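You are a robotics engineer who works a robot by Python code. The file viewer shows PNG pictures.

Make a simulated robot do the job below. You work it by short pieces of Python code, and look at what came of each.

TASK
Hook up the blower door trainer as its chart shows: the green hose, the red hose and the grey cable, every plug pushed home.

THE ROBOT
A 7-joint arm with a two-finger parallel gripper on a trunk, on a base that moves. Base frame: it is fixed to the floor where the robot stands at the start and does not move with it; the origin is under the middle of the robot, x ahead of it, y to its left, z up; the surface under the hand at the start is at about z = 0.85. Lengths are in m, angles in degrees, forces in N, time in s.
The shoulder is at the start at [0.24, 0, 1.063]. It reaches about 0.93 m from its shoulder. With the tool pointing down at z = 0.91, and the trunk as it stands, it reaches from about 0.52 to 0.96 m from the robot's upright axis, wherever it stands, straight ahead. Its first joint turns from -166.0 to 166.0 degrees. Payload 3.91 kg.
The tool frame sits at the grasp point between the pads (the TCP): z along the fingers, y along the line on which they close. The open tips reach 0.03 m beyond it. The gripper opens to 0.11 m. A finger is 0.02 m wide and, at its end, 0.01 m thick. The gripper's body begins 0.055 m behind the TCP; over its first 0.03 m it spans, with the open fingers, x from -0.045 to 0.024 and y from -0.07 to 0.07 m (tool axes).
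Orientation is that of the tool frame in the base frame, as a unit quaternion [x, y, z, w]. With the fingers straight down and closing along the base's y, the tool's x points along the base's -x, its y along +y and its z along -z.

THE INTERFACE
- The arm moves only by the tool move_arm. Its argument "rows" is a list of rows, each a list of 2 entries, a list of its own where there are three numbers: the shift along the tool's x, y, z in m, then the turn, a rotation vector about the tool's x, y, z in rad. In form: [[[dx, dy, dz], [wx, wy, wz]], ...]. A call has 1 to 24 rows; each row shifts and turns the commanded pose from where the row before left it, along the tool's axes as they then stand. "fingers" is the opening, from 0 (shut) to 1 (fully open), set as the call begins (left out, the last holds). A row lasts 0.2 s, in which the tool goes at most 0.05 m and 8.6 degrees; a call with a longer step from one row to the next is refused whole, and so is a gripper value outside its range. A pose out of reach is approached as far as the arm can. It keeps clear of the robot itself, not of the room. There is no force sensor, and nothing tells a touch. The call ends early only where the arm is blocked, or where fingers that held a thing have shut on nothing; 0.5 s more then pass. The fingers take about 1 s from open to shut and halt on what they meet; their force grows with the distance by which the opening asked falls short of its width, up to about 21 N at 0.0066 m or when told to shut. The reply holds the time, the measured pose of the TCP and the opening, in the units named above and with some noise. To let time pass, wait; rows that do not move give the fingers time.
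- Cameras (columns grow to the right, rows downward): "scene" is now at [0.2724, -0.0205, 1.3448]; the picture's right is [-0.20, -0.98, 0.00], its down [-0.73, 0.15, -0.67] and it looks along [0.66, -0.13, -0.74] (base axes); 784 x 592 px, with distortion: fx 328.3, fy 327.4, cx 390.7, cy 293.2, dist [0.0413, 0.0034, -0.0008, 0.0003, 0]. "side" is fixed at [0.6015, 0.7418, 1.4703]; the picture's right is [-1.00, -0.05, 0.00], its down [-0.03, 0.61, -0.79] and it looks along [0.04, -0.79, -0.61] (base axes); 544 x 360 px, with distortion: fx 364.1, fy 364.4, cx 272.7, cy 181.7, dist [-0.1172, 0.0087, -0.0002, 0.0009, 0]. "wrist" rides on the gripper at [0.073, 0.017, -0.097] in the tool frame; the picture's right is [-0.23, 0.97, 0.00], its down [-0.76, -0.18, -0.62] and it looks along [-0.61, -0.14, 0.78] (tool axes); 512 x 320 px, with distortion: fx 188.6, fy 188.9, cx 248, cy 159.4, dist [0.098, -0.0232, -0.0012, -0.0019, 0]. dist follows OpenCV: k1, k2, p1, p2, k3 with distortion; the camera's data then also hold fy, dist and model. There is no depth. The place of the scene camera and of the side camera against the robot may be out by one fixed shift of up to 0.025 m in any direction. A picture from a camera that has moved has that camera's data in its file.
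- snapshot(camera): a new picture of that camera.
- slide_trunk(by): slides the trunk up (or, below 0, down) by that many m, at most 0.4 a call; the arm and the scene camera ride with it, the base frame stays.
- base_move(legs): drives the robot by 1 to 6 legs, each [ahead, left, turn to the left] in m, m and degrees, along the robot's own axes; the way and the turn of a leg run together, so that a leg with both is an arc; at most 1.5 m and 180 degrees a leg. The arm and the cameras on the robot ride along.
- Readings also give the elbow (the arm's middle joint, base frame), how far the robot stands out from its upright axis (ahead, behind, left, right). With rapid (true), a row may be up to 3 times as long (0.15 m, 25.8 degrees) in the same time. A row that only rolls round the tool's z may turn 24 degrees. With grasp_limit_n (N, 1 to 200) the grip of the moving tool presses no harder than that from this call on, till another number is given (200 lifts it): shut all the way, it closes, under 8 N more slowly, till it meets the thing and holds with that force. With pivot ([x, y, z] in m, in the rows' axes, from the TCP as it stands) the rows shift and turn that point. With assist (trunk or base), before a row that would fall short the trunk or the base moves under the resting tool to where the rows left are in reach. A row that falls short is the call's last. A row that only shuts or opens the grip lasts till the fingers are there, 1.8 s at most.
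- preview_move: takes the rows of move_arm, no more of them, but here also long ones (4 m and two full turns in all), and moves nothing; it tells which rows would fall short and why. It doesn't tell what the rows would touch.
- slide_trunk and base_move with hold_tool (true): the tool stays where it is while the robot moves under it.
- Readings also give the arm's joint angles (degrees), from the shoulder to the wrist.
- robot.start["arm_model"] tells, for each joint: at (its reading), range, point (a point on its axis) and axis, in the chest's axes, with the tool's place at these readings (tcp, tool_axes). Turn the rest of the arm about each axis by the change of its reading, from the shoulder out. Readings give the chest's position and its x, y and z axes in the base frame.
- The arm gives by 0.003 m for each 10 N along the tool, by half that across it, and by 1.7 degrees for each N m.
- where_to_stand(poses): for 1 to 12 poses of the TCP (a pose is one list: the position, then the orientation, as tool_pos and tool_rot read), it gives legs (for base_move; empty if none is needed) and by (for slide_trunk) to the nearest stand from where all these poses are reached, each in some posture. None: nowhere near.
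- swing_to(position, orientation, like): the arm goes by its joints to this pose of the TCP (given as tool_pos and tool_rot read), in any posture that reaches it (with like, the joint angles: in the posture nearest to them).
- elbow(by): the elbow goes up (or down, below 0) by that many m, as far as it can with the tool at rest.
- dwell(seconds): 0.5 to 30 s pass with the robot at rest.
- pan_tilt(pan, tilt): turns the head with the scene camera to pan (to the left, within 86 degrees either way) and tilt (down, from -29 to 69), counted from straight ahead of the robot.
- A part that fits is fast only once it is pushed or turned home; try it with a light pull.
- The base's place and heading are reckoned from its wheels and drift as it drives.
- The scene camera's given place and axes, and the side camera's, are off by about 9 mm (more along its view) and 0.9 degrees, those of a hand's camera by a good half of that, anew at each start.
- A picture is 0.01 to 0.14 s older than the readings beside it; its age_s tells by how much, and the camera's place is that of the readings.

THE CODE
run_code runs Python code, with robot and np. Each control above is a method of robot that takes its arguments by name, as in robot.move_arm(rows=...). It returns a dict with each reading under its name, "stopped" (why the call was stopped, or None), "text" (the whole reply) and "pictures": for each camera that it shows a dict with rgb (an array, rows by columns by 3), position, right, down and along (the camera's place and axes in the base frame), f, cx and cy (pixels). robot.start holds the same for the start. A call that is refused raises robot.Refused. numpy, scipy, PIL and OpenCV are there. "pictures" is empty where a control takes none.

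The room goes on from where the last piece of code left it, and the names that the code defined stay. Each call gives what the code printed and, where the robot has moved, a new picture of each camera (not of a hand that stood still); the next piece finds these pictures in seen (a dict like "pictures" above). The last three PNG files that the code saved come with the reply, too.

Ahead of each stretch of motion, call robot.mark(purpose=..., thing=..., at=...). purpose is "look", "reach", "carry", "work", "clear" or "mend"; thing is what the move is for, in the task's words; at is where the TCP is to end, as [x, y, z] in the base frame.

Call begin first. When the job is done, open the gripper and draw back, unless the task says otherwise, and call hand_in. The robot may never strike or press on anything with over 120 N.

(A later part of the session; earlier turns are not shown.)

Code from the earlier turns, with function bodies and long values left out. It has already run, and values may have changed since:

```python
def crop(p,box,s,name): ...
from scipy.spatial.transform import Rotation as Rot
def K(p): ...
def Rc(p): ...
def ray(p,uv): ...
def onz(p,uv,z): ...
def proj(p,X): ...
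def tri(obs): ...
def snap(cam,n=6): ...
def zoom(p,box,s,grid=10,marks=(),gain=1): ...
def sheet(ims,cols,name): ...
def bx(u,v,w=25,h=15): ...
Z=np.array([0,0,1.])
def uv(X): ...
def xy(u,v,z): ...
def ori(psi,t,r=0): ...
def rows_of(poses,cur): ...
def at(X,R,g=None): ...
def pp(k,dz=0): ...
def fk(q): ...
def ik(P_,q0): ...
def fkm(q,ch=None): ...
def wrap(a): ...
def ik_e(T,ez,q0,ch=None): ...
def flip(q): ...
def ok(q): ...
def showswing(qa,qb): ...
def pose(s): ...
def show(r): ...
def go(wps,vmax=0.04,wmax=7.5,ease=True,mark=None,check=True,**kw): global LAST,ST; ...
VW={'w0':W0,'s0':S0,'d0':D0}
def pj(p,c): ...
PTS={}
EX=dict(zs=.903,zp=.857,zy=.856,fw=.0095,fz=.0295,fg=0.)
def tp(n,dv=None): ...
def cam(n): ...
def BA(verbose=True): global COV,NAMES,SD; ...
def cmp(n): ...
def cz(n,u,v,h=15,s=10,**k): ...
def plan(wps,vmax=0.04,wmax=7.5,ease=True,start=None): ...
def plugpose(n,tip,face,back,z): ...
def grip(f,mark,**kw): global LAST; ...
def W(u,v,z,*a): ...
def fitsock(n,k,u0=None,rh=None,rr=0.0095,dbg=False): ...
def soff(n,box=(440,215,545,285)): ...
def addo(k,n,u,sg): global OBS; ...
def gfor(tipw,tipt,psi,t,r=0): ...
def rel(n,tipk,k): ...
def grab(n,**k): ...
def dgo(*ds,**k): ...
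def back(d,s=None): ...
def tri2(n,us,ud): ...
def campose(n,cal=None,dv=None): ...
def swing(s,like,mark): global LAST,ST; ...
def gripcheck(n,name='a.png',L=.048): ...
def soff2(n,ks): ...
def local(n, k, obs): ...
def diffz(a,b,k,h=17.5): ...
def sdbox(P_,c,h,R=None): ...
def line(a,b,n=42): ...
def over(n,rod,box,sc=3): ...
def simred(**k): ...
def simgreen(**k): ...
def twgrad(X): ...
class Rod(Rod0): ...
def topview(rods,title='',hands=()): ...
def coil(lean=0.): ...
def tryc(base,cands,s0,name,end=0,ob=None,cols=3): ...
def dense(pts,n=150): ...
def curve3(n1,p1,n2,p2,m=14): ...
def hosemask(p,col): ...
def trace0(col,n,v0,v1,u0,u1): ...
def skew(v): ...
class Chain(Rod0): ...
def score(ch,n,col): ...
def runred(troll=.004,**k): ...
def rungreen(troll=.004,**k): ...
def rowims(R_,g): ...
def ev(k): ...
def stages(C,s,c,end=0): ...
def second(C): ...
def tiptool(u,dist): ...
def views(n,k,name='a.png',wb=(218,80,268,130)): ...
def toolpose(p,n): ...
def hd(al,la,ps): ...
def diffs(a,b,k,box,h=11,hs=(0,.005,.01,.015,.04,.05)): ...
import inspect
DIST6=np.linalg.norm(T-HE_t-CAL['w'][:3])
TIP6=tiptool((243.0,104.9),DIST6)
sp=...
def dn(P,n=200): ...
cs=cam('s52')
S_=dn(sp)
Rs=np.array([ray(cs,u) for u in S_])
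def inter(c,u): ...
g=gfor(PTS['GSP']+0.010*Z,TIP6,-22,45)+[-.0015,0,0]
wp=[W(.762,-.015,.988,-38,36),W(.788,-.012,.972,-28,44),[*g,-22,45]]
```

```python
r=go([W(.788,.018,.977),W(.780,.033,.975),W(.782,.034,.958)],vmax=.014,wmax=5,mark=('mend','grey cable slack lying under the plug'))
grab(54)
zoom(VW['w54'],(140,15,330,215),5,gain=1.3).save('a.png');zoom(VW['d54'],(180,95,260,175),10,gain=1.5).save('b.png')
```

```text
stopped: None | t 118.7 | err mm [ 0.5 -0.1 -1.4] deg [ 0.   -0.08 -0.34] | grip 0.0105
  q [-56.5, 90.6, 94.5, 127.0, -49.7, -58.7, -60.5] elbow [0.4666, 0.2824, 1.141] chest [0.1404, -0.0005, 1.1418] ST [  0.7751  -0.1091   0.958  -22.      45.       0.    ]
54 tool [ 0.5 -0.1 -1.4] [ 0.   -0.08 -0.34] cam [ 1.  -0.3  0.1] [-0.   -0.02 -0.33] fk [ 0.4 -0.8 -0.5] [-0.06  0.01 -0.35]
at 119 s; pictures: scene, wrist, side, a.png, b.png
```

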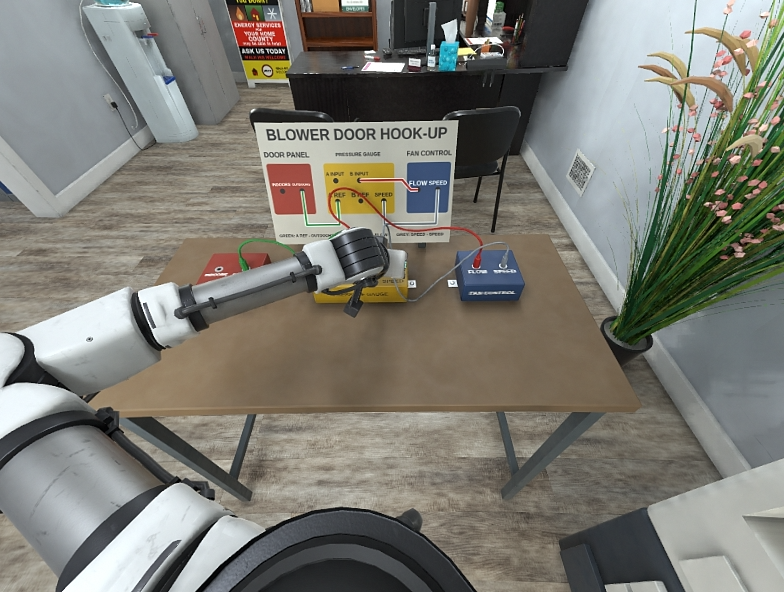

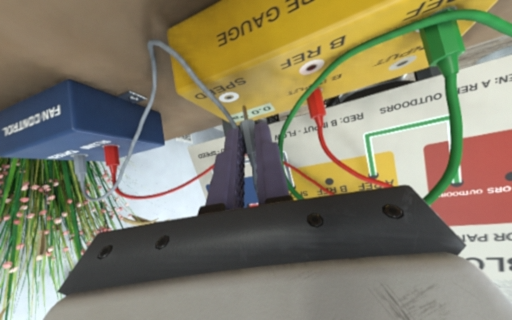

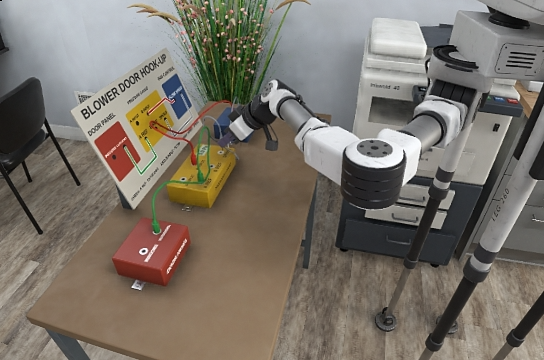

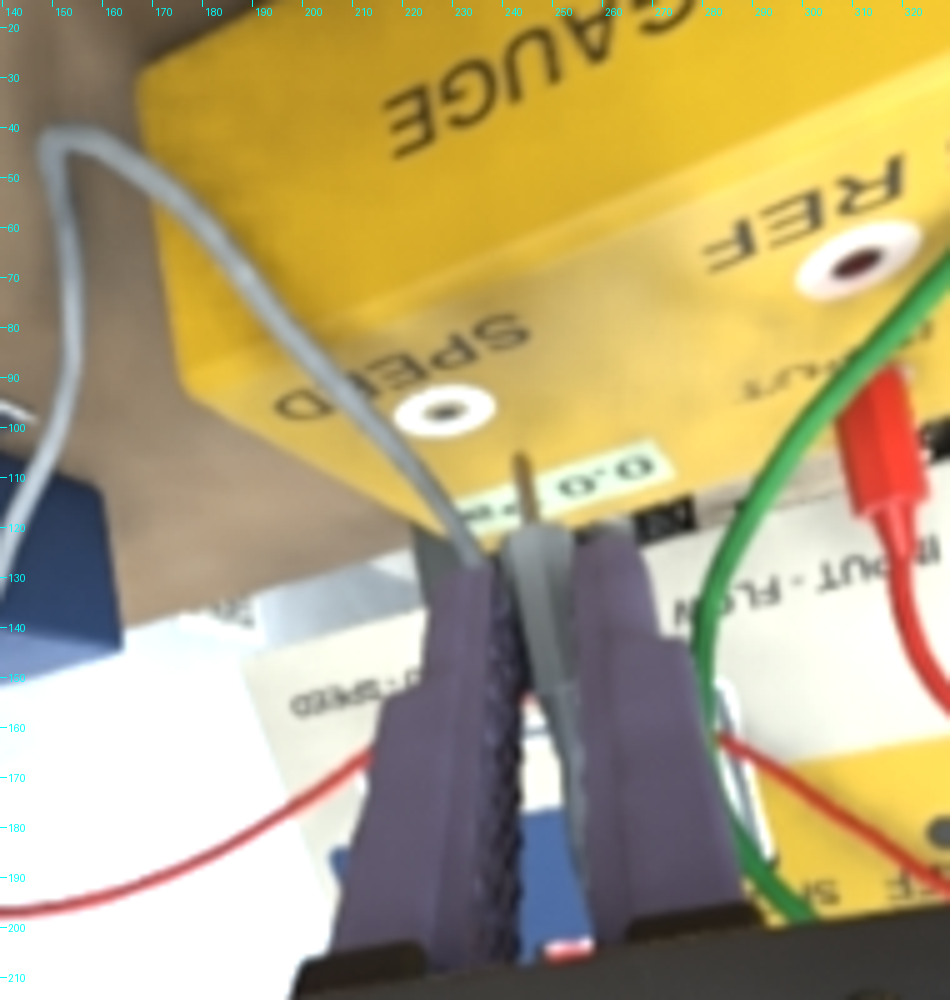

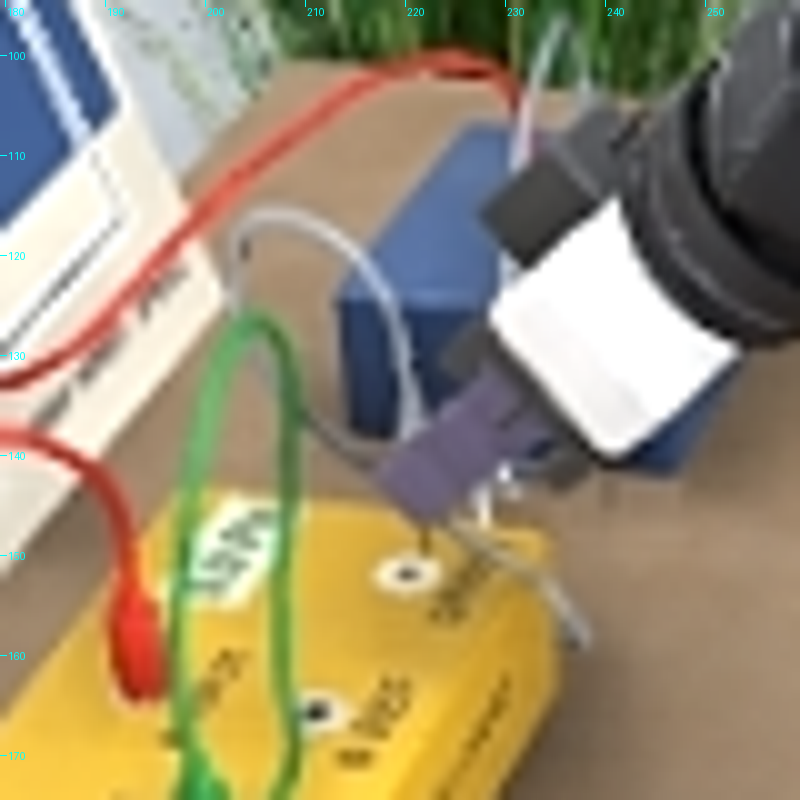

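```python
g=gfor(PTS['GSP']+0.006*Z,TIP6,-22,45)+[-.001,0,0]
r=go([W(.782,.029,.9435),W(.782,.010,.942),W(.784,-.022,.942),W(.793,-.008,.945),[*g]],vmax=.012,wmax=5,mark=('mend','grey cable slack lying over the SPEED jack'))
grab(55,k=20);views(55,'GSP');rel(55,TIP6,'GSP')
zoom(VW['w55'],(140,15,330,215),5,gain=1.3).save('b.png');zoom(VW['d55'],(180,95,260,175),10,gain=1.5).save('c.png')
```

```text
stopped: None | t 121.4 | err mm [ 0.6  1.4 -0.2] deg [-0.12  0.1  -0.27] | grip 0.0105
  q [-52.8, 89.8, 95.7, 124.4, -47.7, -59.0, -62.1] elbow [0.4831, 0.2675, 1.1346] chest [0.141, -0.0005, 1.1403] ST [  0.7856  -0.1285   0.9453 -22.      45.       0.    ]
55 tool [ 0.6  1.4 -0.2] [-0.12  0.1  -0.27] cam [1.1 0.3 2. ] [-0.07  0.01 -0.37] fk [1.4 0.8 0.4] [-0.01 -0.08 -0.29]
tip-socket mm [-0.11  0.32  6.94] tip [ 0.0183 -0.0004  0.0478]
at 121 s; pictures: scene, wrist, side, a.png, b.png, c.png
```

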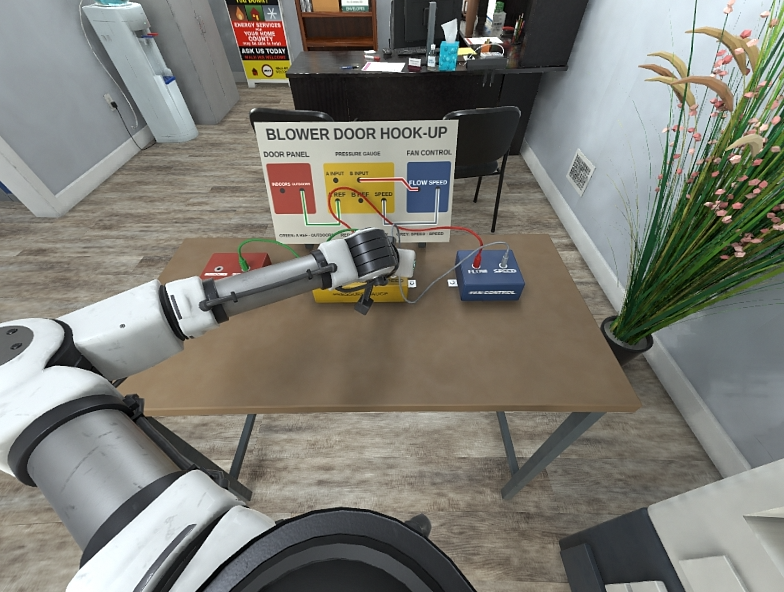

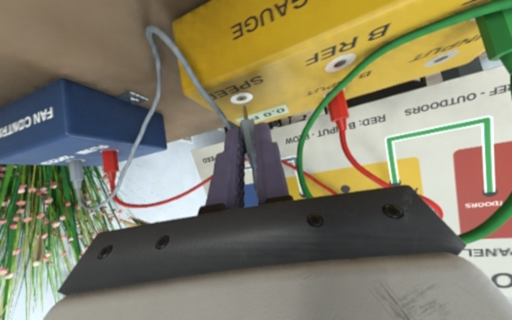

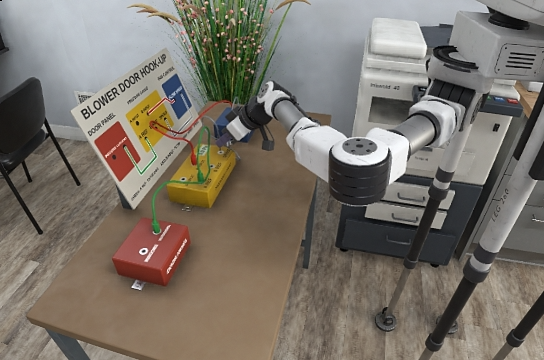

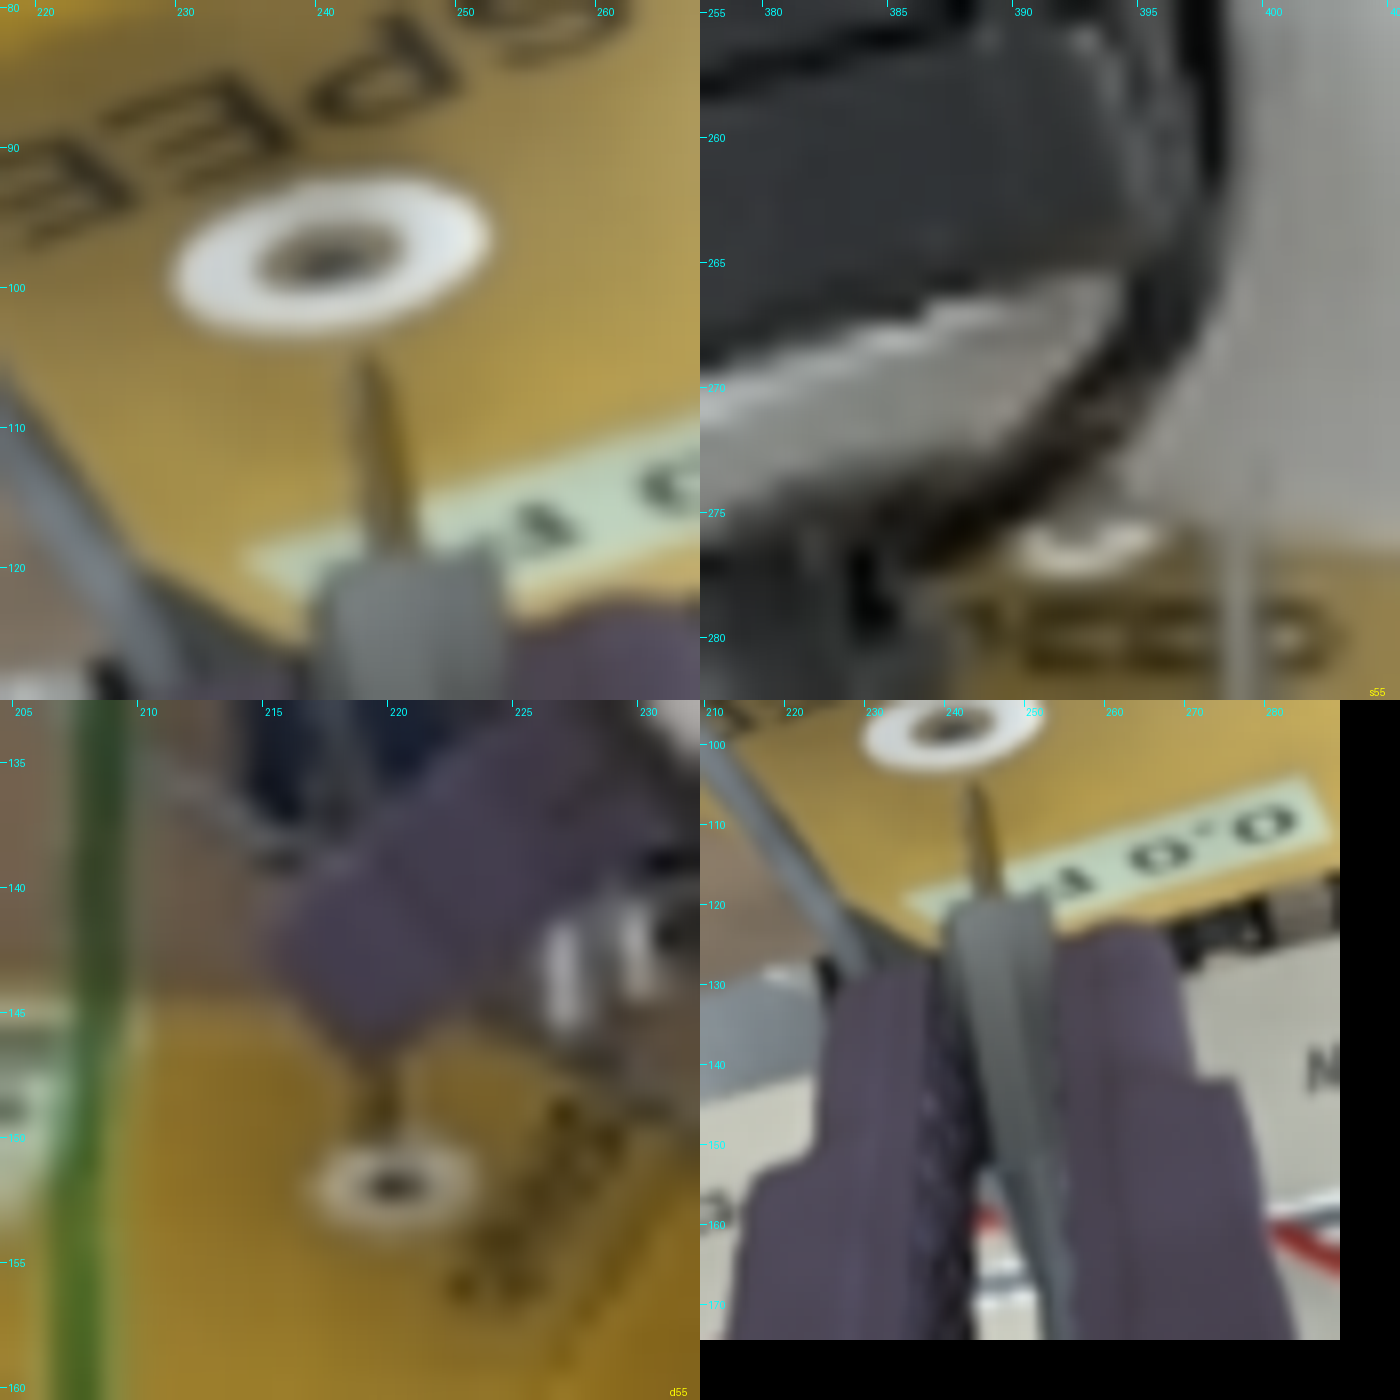

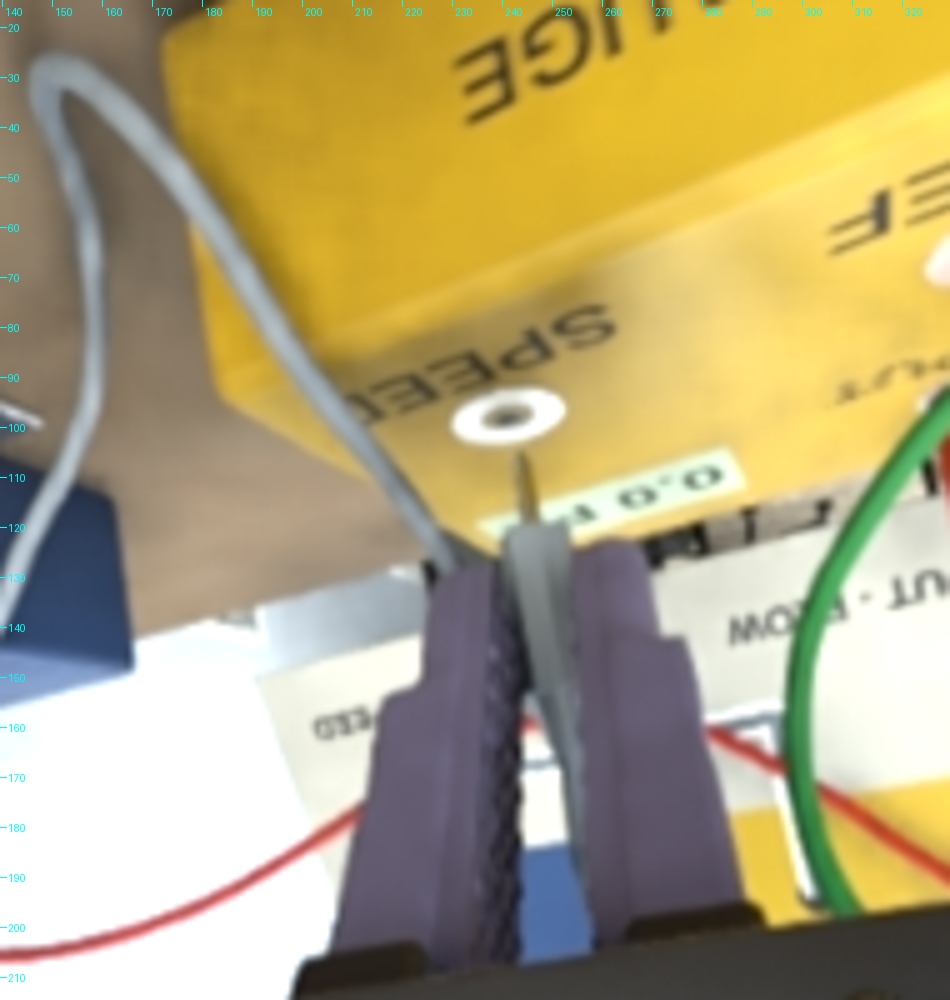

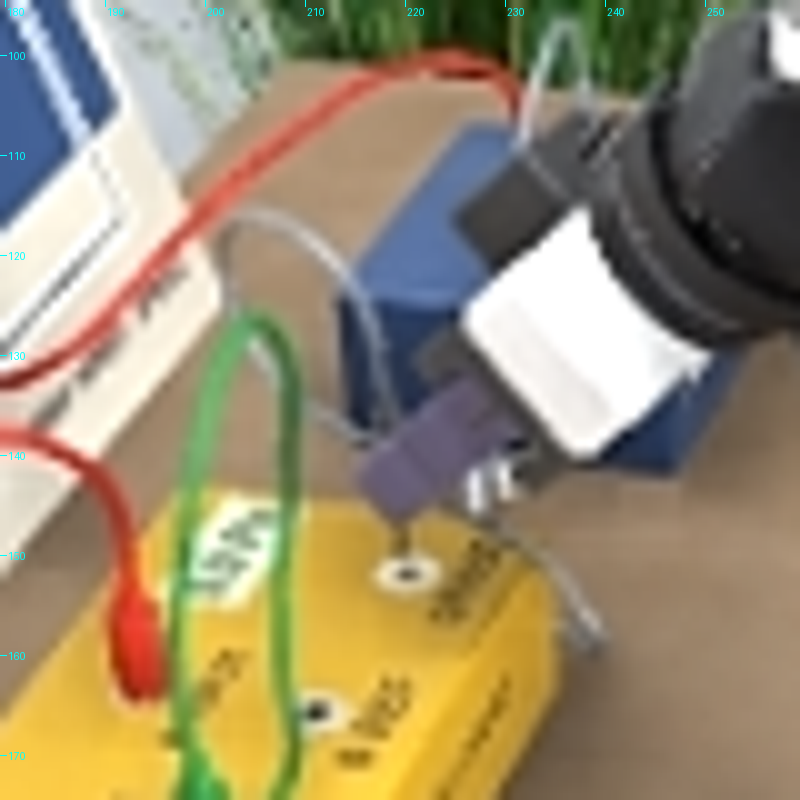

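```python
us=fitsock('w55','GSP',dbg=True)
I=VW['w55']['rgb'].mean(2)
for v in range(104,119,2):
    row=I[v,239:251];bg=np.linspace(row[0],row[-1],len(row));d=np.clip(bg-row,0,None);print(v,(d@np.arange(239,251)/d.sum()).round(2),d.sum().round())
I=VW['d55']['rgb'].mean(2)
print(I[146:155,215:226].round())
TIP6=tiptool((243.5,104.9),DIST6);d=rel(55,TIP6,'GSP');print(Rot.from_euler('z',22,degrees=True).apply(d*1000))
print(proj(cam('d55'),PTS['GSP']+np.outer([0,.007,.012],Z)))
d=local(55,'GSP',dict(w=((243.5,104.9),us,.2,.4),d=((219.7,149.6),(220.3,151.85),.15,2)));print(Rot.from_euler('z',22,degrees=True).apply(d))
```

```text
w55 GSP [241.36  98.15] d mm [ 2.02 -1.3   4.26  9.5   0.79] rms 13.5
104 245.47 46.0
106 244.22 88.0
108 244.52 126.0
110 244.74 157.0
112 244.92 182.0
114 245.21 258.0
116 244.99 353.0
118 245.65 335.0
[[ 98. 100.  89.  64.  61.  58.  66.  84.  87.  75.  67.]
 [ 92.  91.  92.  86.  62.  65.  90.  88.  90.  89.  88.]
 [ 90.  87.  88.  92.  75.  60.  92.  85.  88.  87.  87.]
 [ 91.  88.  88.  90.  67.  53.  91.  84.  85.  85.  86.]
 [ 90.  89.  88.  93.  78.  78. 109. 103.  88.  84.  85.]
 [ 90.  89.  93. 129. 142. 117. 122. 142. 125.  88.  82.]
 [ 90.  90. 115. 147. 118.  59.  80. 127. 126.  88.  68.]
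 [ 92.  91. 101. 126. 131. 125. 122. 122. 102.  77.  66.]
 [ 95.  95.  91.  94. 100. 106.  99.  93.  76.  54.  51.]]
tip-socket mm [0.11 0.65 7.  ] tip [ 0.0182 -0.      0.0478]
[-0.1425  0.6476  7.0002]
[[220.2949 151.7343]
 [220.0922 149.6445]
 [219.9466 148.1417]]
local [1.03 0.3  5.48] sd [0.49 0.35 0.42] res [-0.   0.  -0.  -0.3]
[0.8422 0.6659 5.4807]
at 121 s; pictures: none, as the robot has not moved
```

```python
TIP6=tiptool((244.0,104.9),DIST6)
r=dgo([*hd(-.6,-1.2,-22),-5.5],vmax=.003,mark=('work','grey cable plug into the gauge SPEED jack'))
grab(56,k=20);views(56,'GSP');d=rel(56,TIP6,'GSP');print(Rot.from_euler('z',22,degrees=True).apply(d*1000));fitsock('w56','GSP',dbg=True)
print(VW['d56']['rgb'].mean(2)[146:155,215:226].round())
```

```text
stopped: None | t 122.1 | err mm [ 0.8 -0.3 -1.7] deg [-0.07  0.09 -0.37] | grip 0.0105
  q [-52.5, 89.1, 96.3, 124.5, -46.7, -59.2, -62.5] elbow [0.4849, 0.2637, 1.1335] chest [0.1409, -0.0005, 1.1404] ST [  0.7846  -0.1294   0.9398 -22.      45.       0.    ]
56 tool [ 0.8 -0.3 -1.7] [-0.07  0.09 -0.37] cam [-0.3  0.1  0.6] [ 0.03  0.19 -0.36] fk [ 0.4 -1.  -0.1] [-0.01  0.02 -0.36]
tip-socket mm [-1.54 -1.22  0.41] tip [0.0181 0.0003 0.0478]
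[-0.9716 -1.7042  0.4076]
w56 GSP [245.67 104.72] d mm [ 0.17 -0.61  4.56  9.36  1.33] rms 20.3
[[ 99.  99.  88.  67.  68.  71.  71.  69.  72.  76.  64.]
 [ 92.  93.  95.  79.  64.  68.  65.  61.  85.  91.  87.]
 [ 89.  88.  90.  92.  70.  58.  57.  78.  92.  86.  83.]
 [ 90.  87.  86.  83.  86.  75.  65.  87.  84.  82.  82.]
 [ 89.  88.  86.  90.  93.  91.  58. 102.  86.  80.  82.]
 [ 88.  88.  91. 122. 135.  93.  67. 132. 117.  84.  78.]
 [ 89.  89. 112. 142. 115.  57.  70. 120. 118.  86.  66.]
 [ 92.  90.  98. 123. 125. 118. 112. 115.  96.  74.  63.]
 [ 97.  95.  90.  92.  95. 101.  92.  87.  72.  51.  48.]]
at 122 s; pictures: scene, wrist, side, a.png
```

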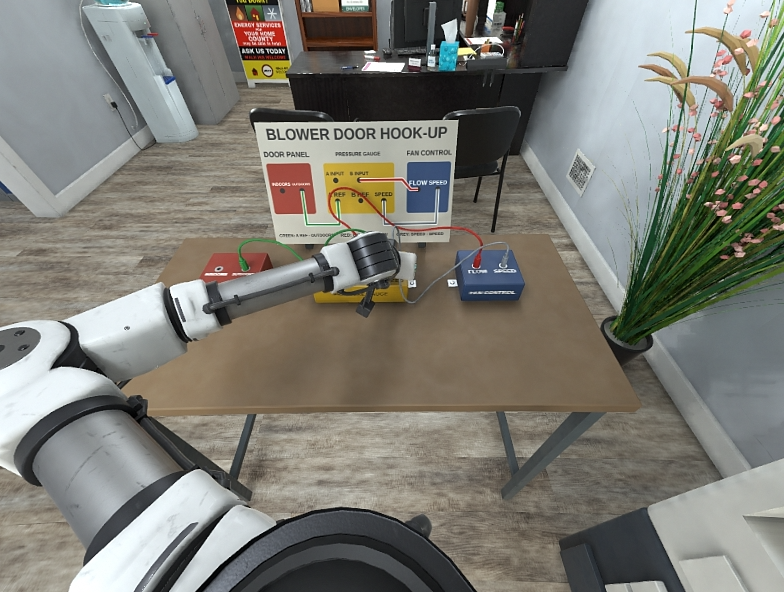

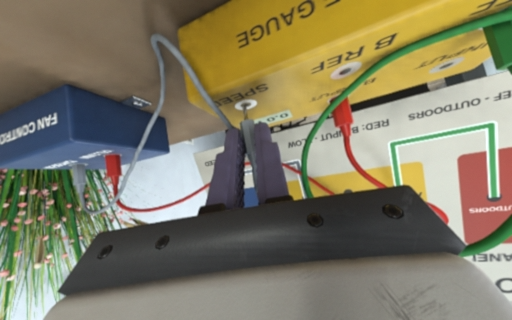

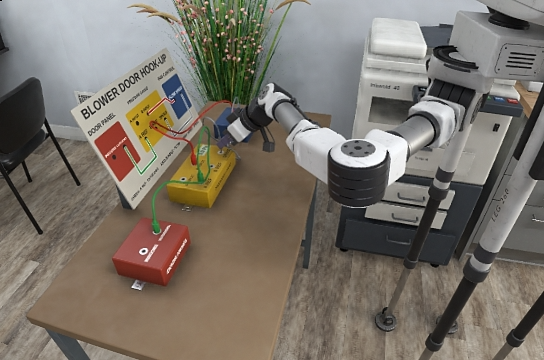

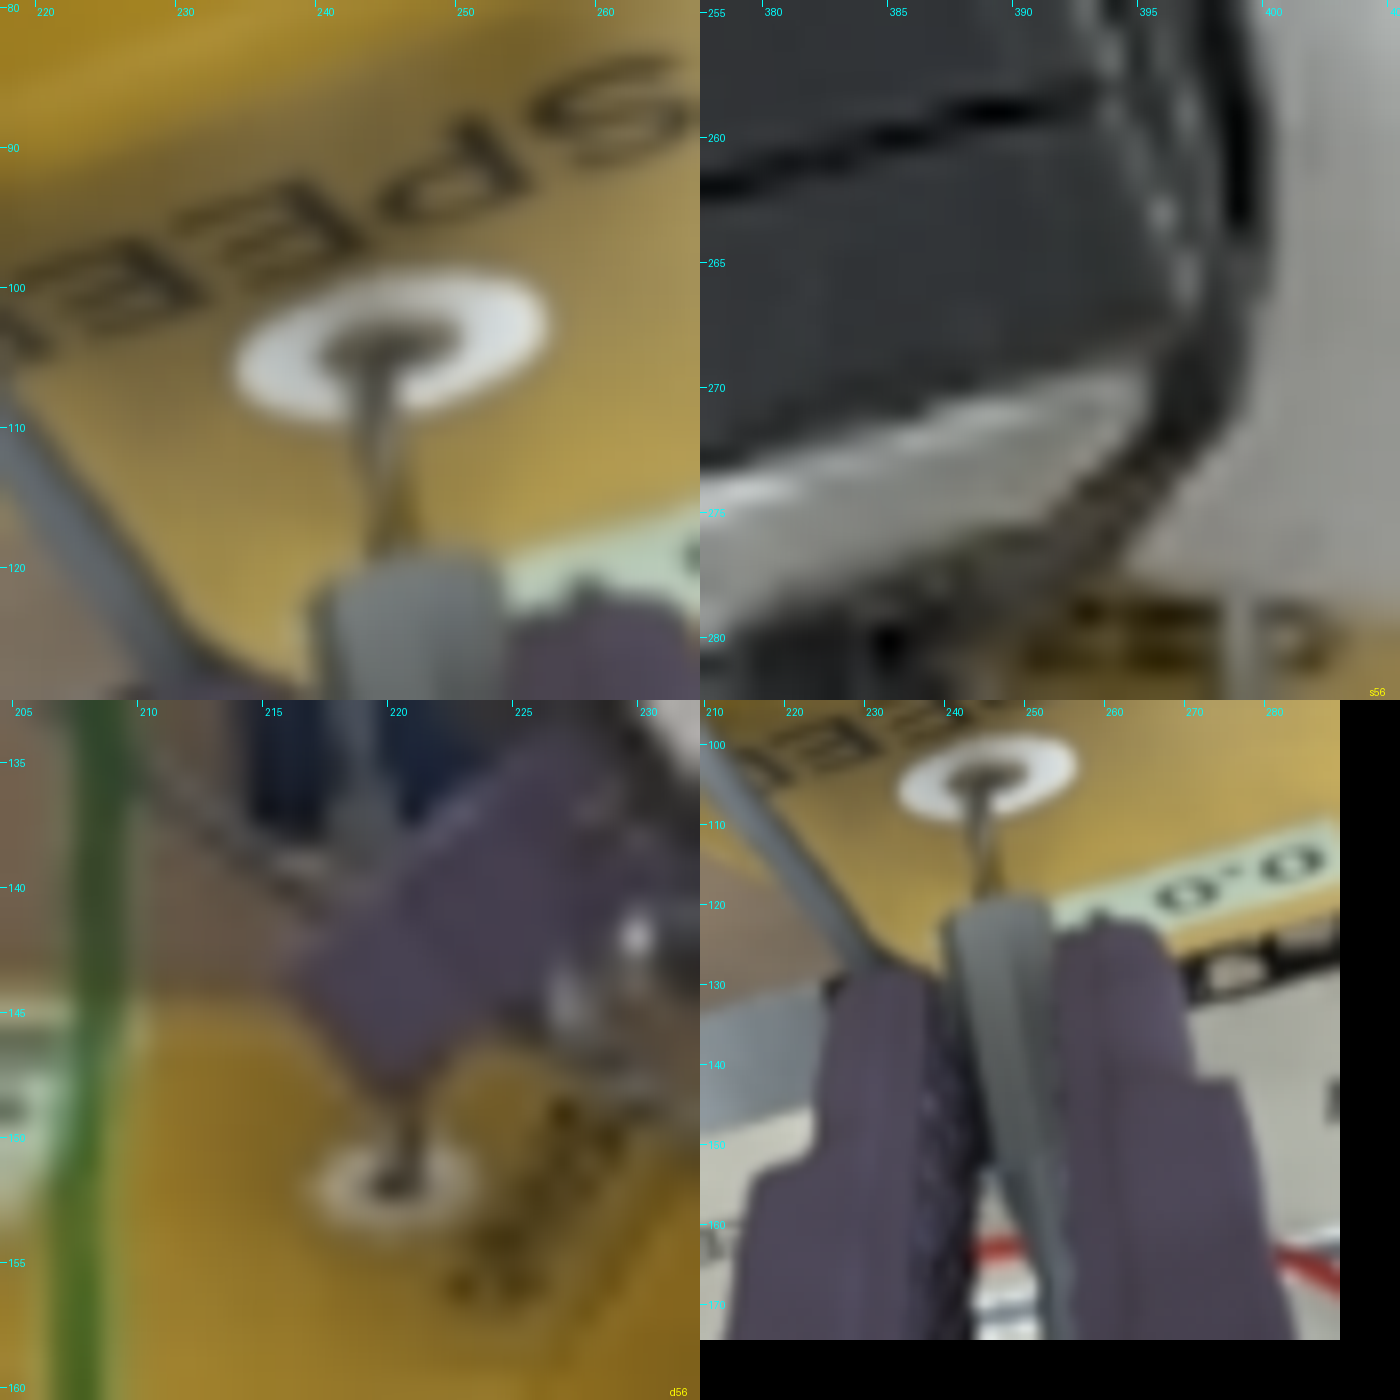

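```python
r=dgo([*hd(.6,.8,-22),-1.0],[*hd(.6,.8,-22),-5.5],vmax=.002,mark=('work','grey cable plug into the gauge SPEED jack'))
grab(57,k=16);views(57,'GSP');d=rel(57,TIP6,'GSP');print(Rot.from_euler('z',22,degrees=True).apply(d*1000))
```

```text
stopped: None | t 123.1 | err mm [0.  0.6 1.8] deg [-0.06 -0.17 -0.23] | grip 0.0105
  q [-52.7, 88.6, 96.8, 124.4, -45.9, -58.9, -62.5] elbow [0.4861, 0.2661, 1.1297] chest [0.1407, -0.0005, 1.1405] ST [  0.7855  -0.1289   0.9343 -22.      45.       0.    ]
57 tool [0.  0.6 1.8] [-0.06 -0.17 -0.23] cam [-0.2  0.2  1.8] [ 0.02 -0.2  -0.35] fk [-0.  -0.1  1.1] [-0.08 -0.1  -0.33]
tip-socket mm [-0.8   0.01 -2.99] tip [0.0181 0.0003 0.0478]
[-0.7458 -0.2866 -2.9876]
at 123 s; pictures: scene, wrist, side, a.png
```

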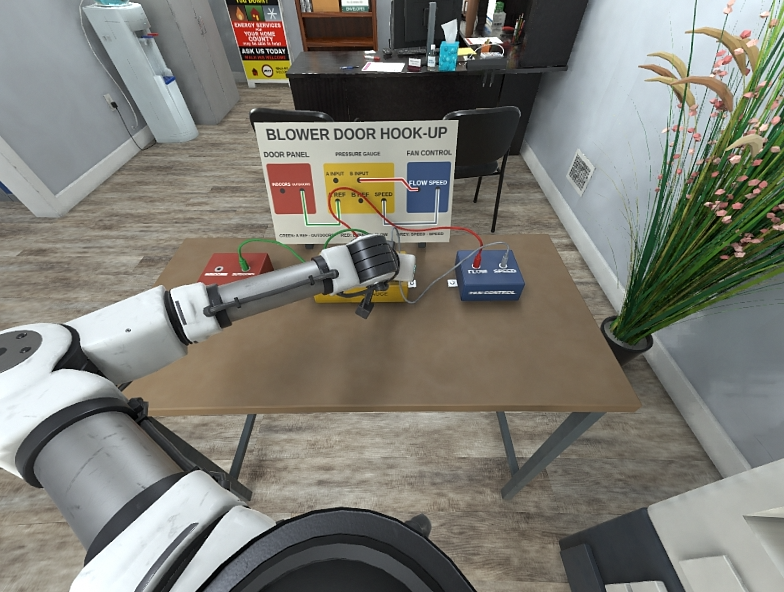

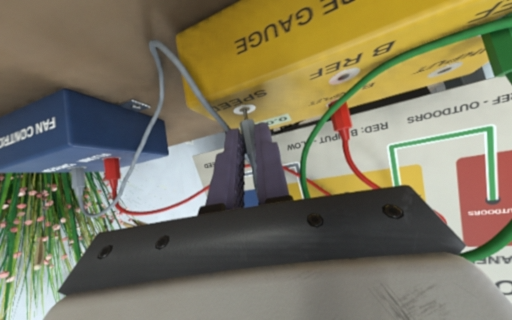

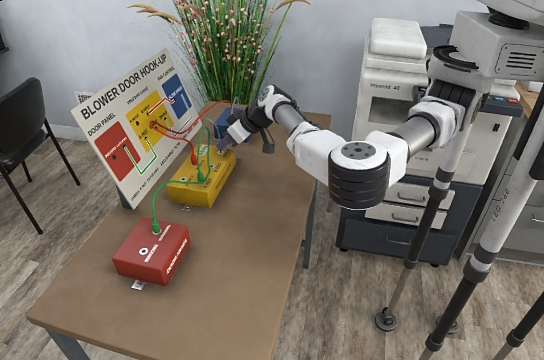

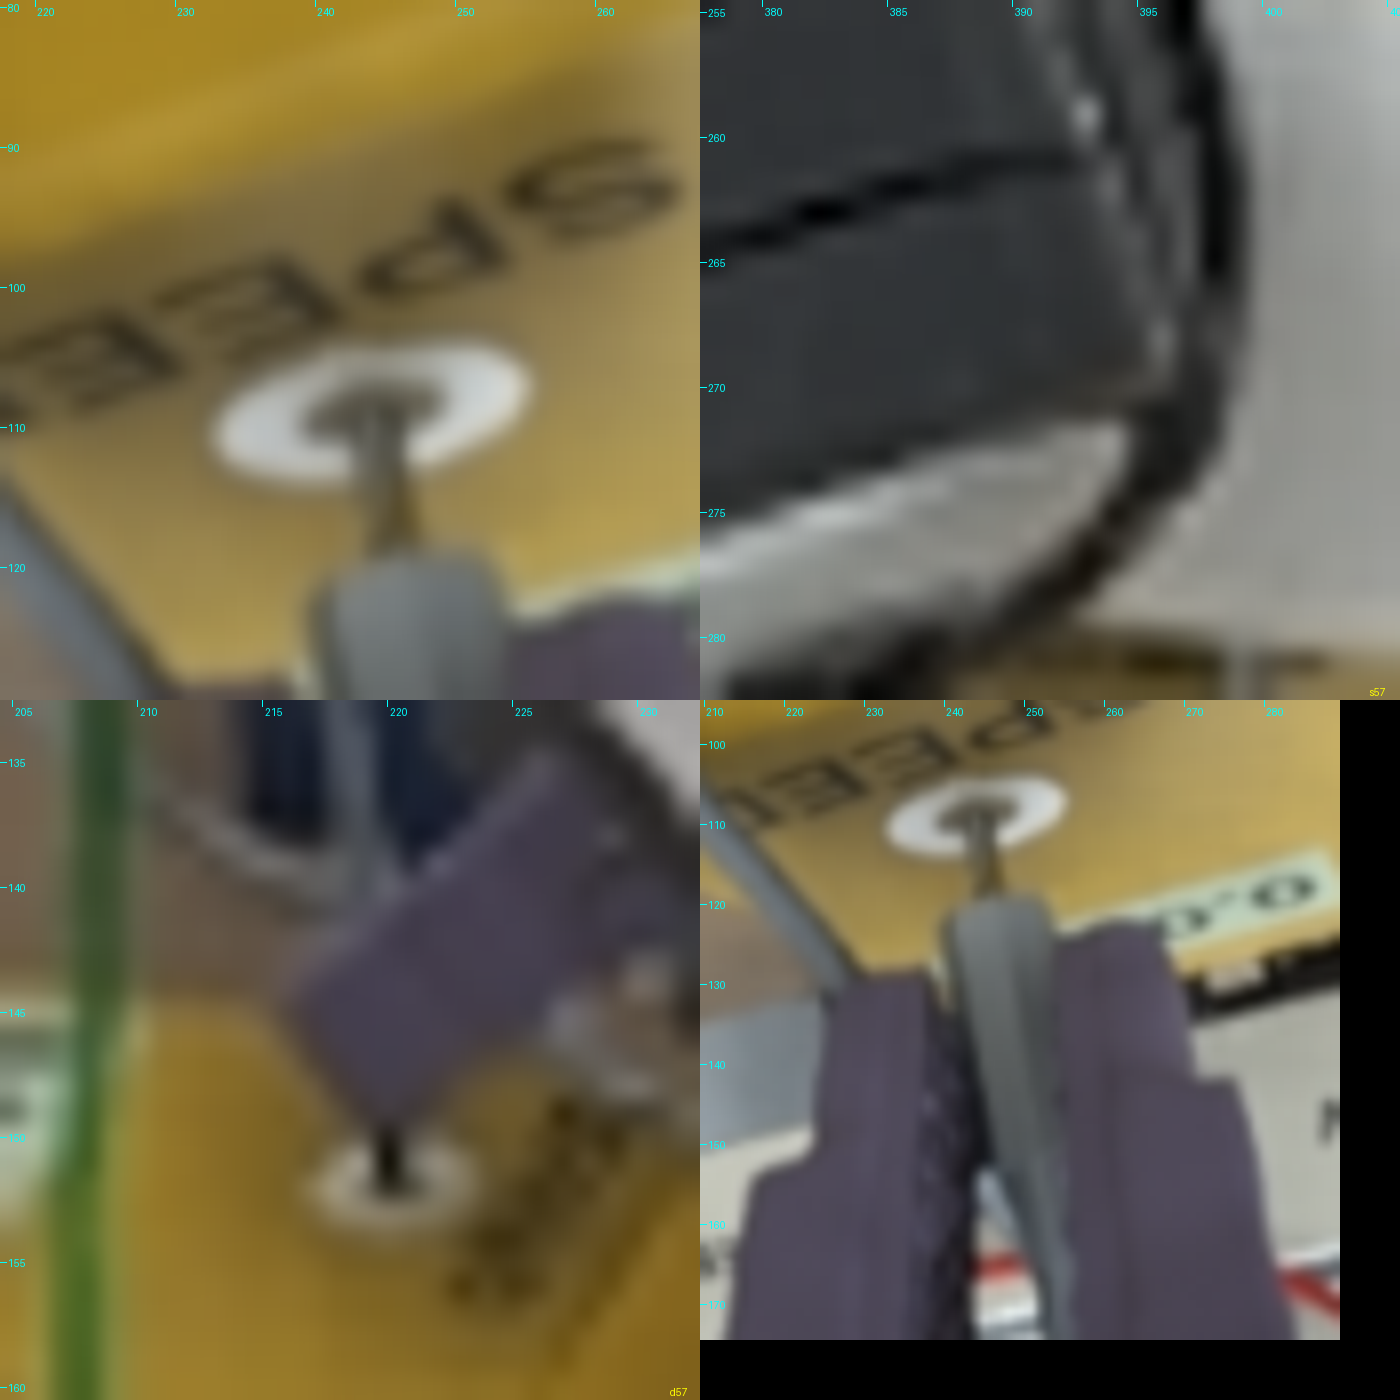

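```python
r=dgo([*hd(0,-.1,-22),-14.8],vmax=.003,mark=('work','grey cable plug pushed home in the gauge SPEED jack'))
grab(58,k=16);views(58,'GSP',wb=(220,95,270,145));d=rel(58,TIP6,'GSP');print(Rot.from_euler('z',22,degrees=True).apply(d*1000))
```

```text
stopped: None | t 124.5 | err mm [-0.   0.8  5.2] deg [-0.16 -0.68 -0.23] | grip 0.0105
  q [-52.8, 87.1, 98.0, 124.3, -43.2, -58.8, -63.0] elbow [0.4843, 0.2646, 1.1152] chest [0.1393, 0.0008, 1.1411] ST [  0.7854  -0.129    0.9195 -22.      45.       0.    ]
58 tool [-0.   0.8  5.2] [-0.16 -0.68 -0.23] cam [-1.1  0.9  5.1] [-0.09 -0.65 -0.19] fk [-0.8  1.9  5.7] [-0.11 -0.68 -0.12]
tip-socket mm [ -0.94   1.08 -13.41] tip [0.0181 0.0003 0.0478]
[ -1.2761   0.6457 -13.4116]
at 125 s; pictures: scene, wrist, side, a.png
```

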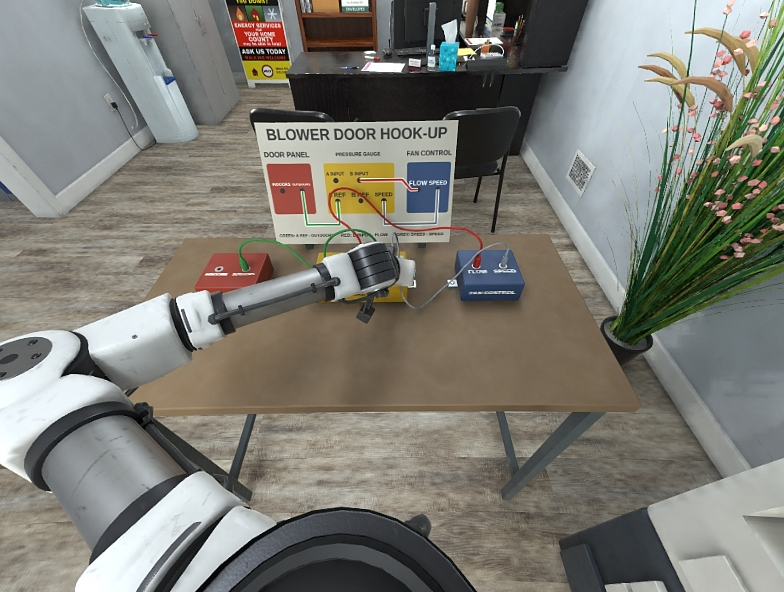

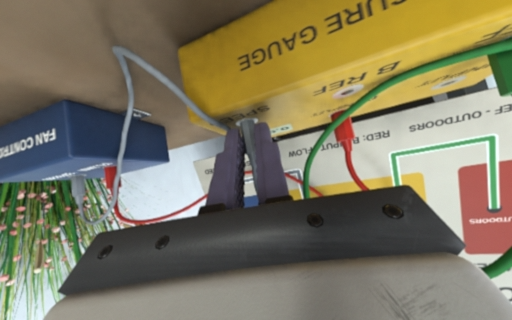

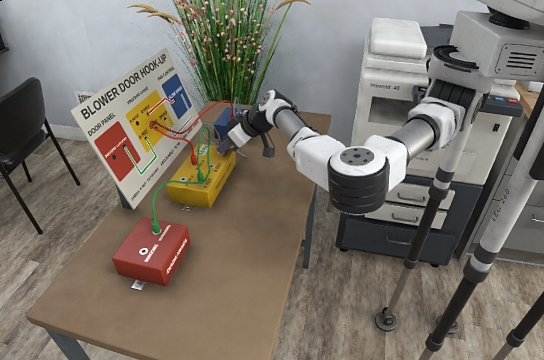

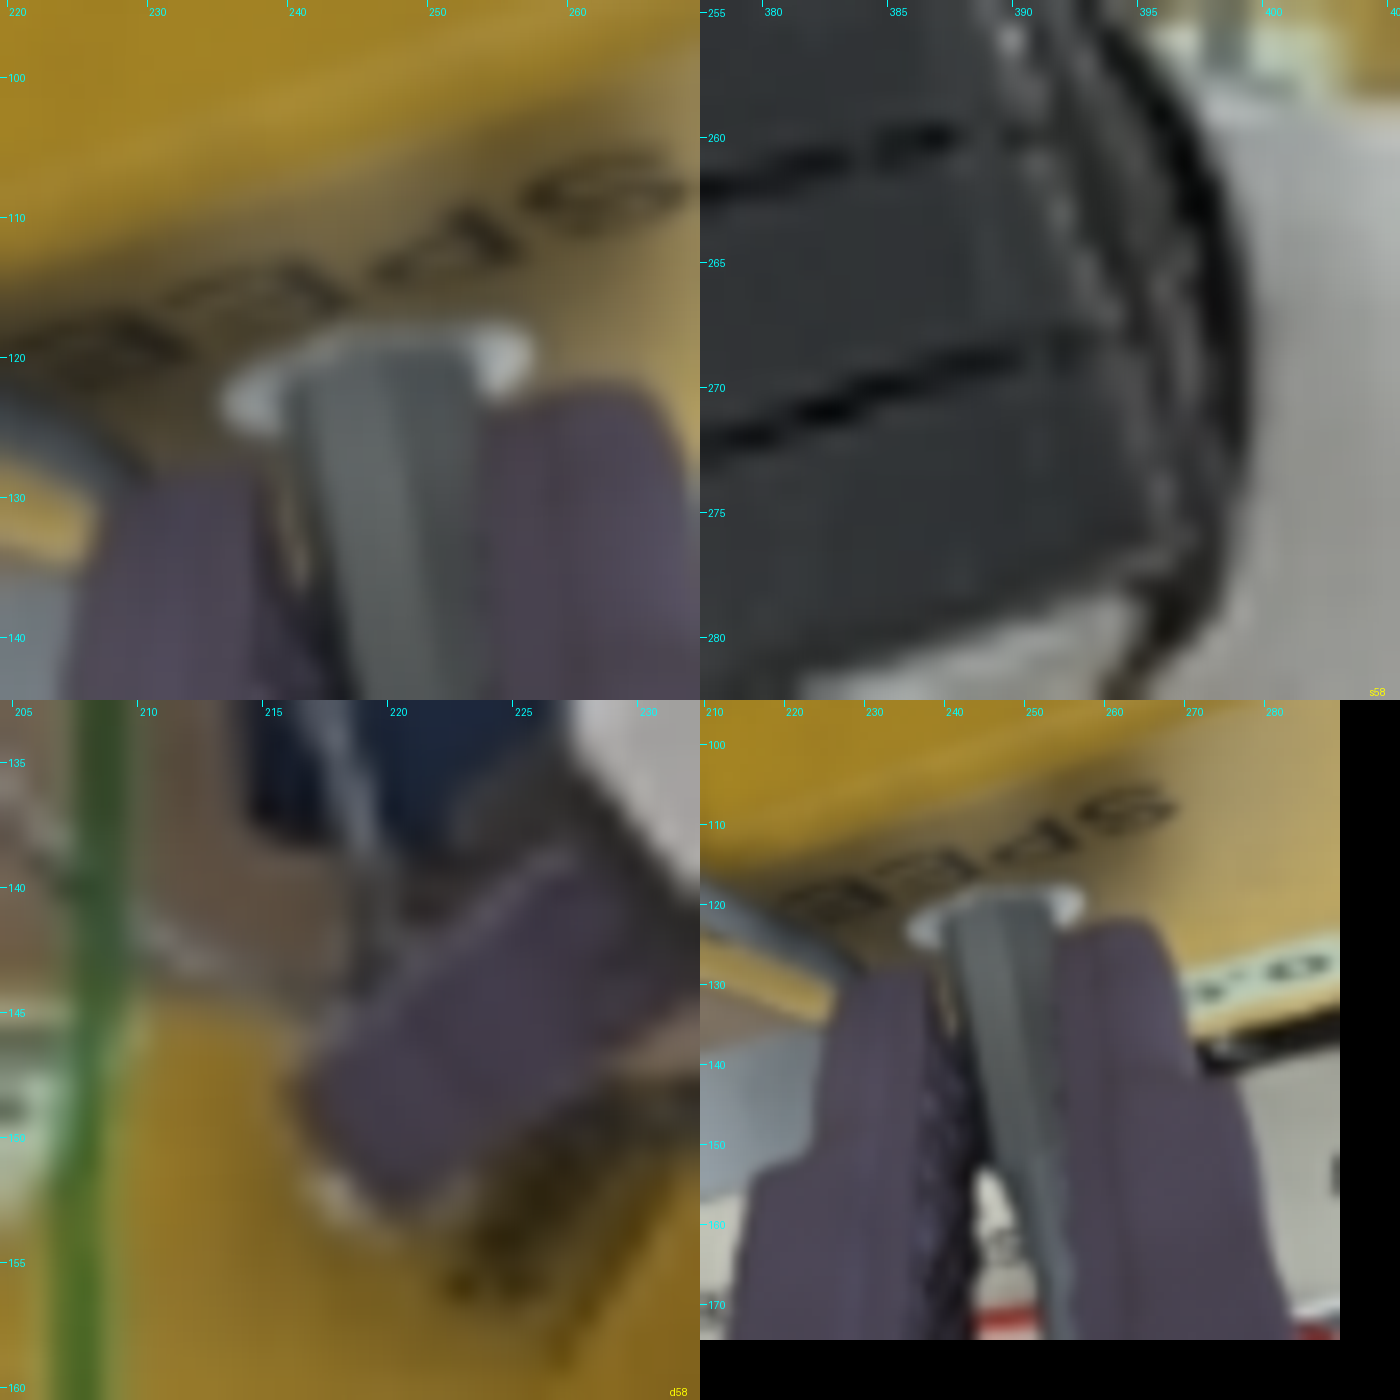

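```python
for n in range(42,50):
    if 'w%d'%n in VW:
        t,R=tp('w%d'%n);print(n,((t+R@TIP6-PTS['FSP'])*1000).round(1))
ns=[n for n in range(42,50) if 'w%d'%n in VW and np.linalg.norm(tp('w%d'%n)[0]+tp('w%d'%n)[1]@TIP6-PTS['FSP'])<.03]
ims=[cz('w%d'%n,245,119,20,12,gain=1.6) for n in ns[-4:]+[57,58]]
sheet(ims,3,'a.png')
```

```text
42 [-273.6  -14.9  -46.9]
43 [-273.6  -14.9  -46.9]
44 [-2.9 -0.   8.9]
45 [-5.  -2.4  2.7]
46 [-3.6 -1.4 -3.7]
47 [ -3.1  -1.7 -14.2]
48 [ -3.2  -1.9 -14.5]
49 [-152.7  555.8   -6.2]
at 125 s; pictures: a.png
```

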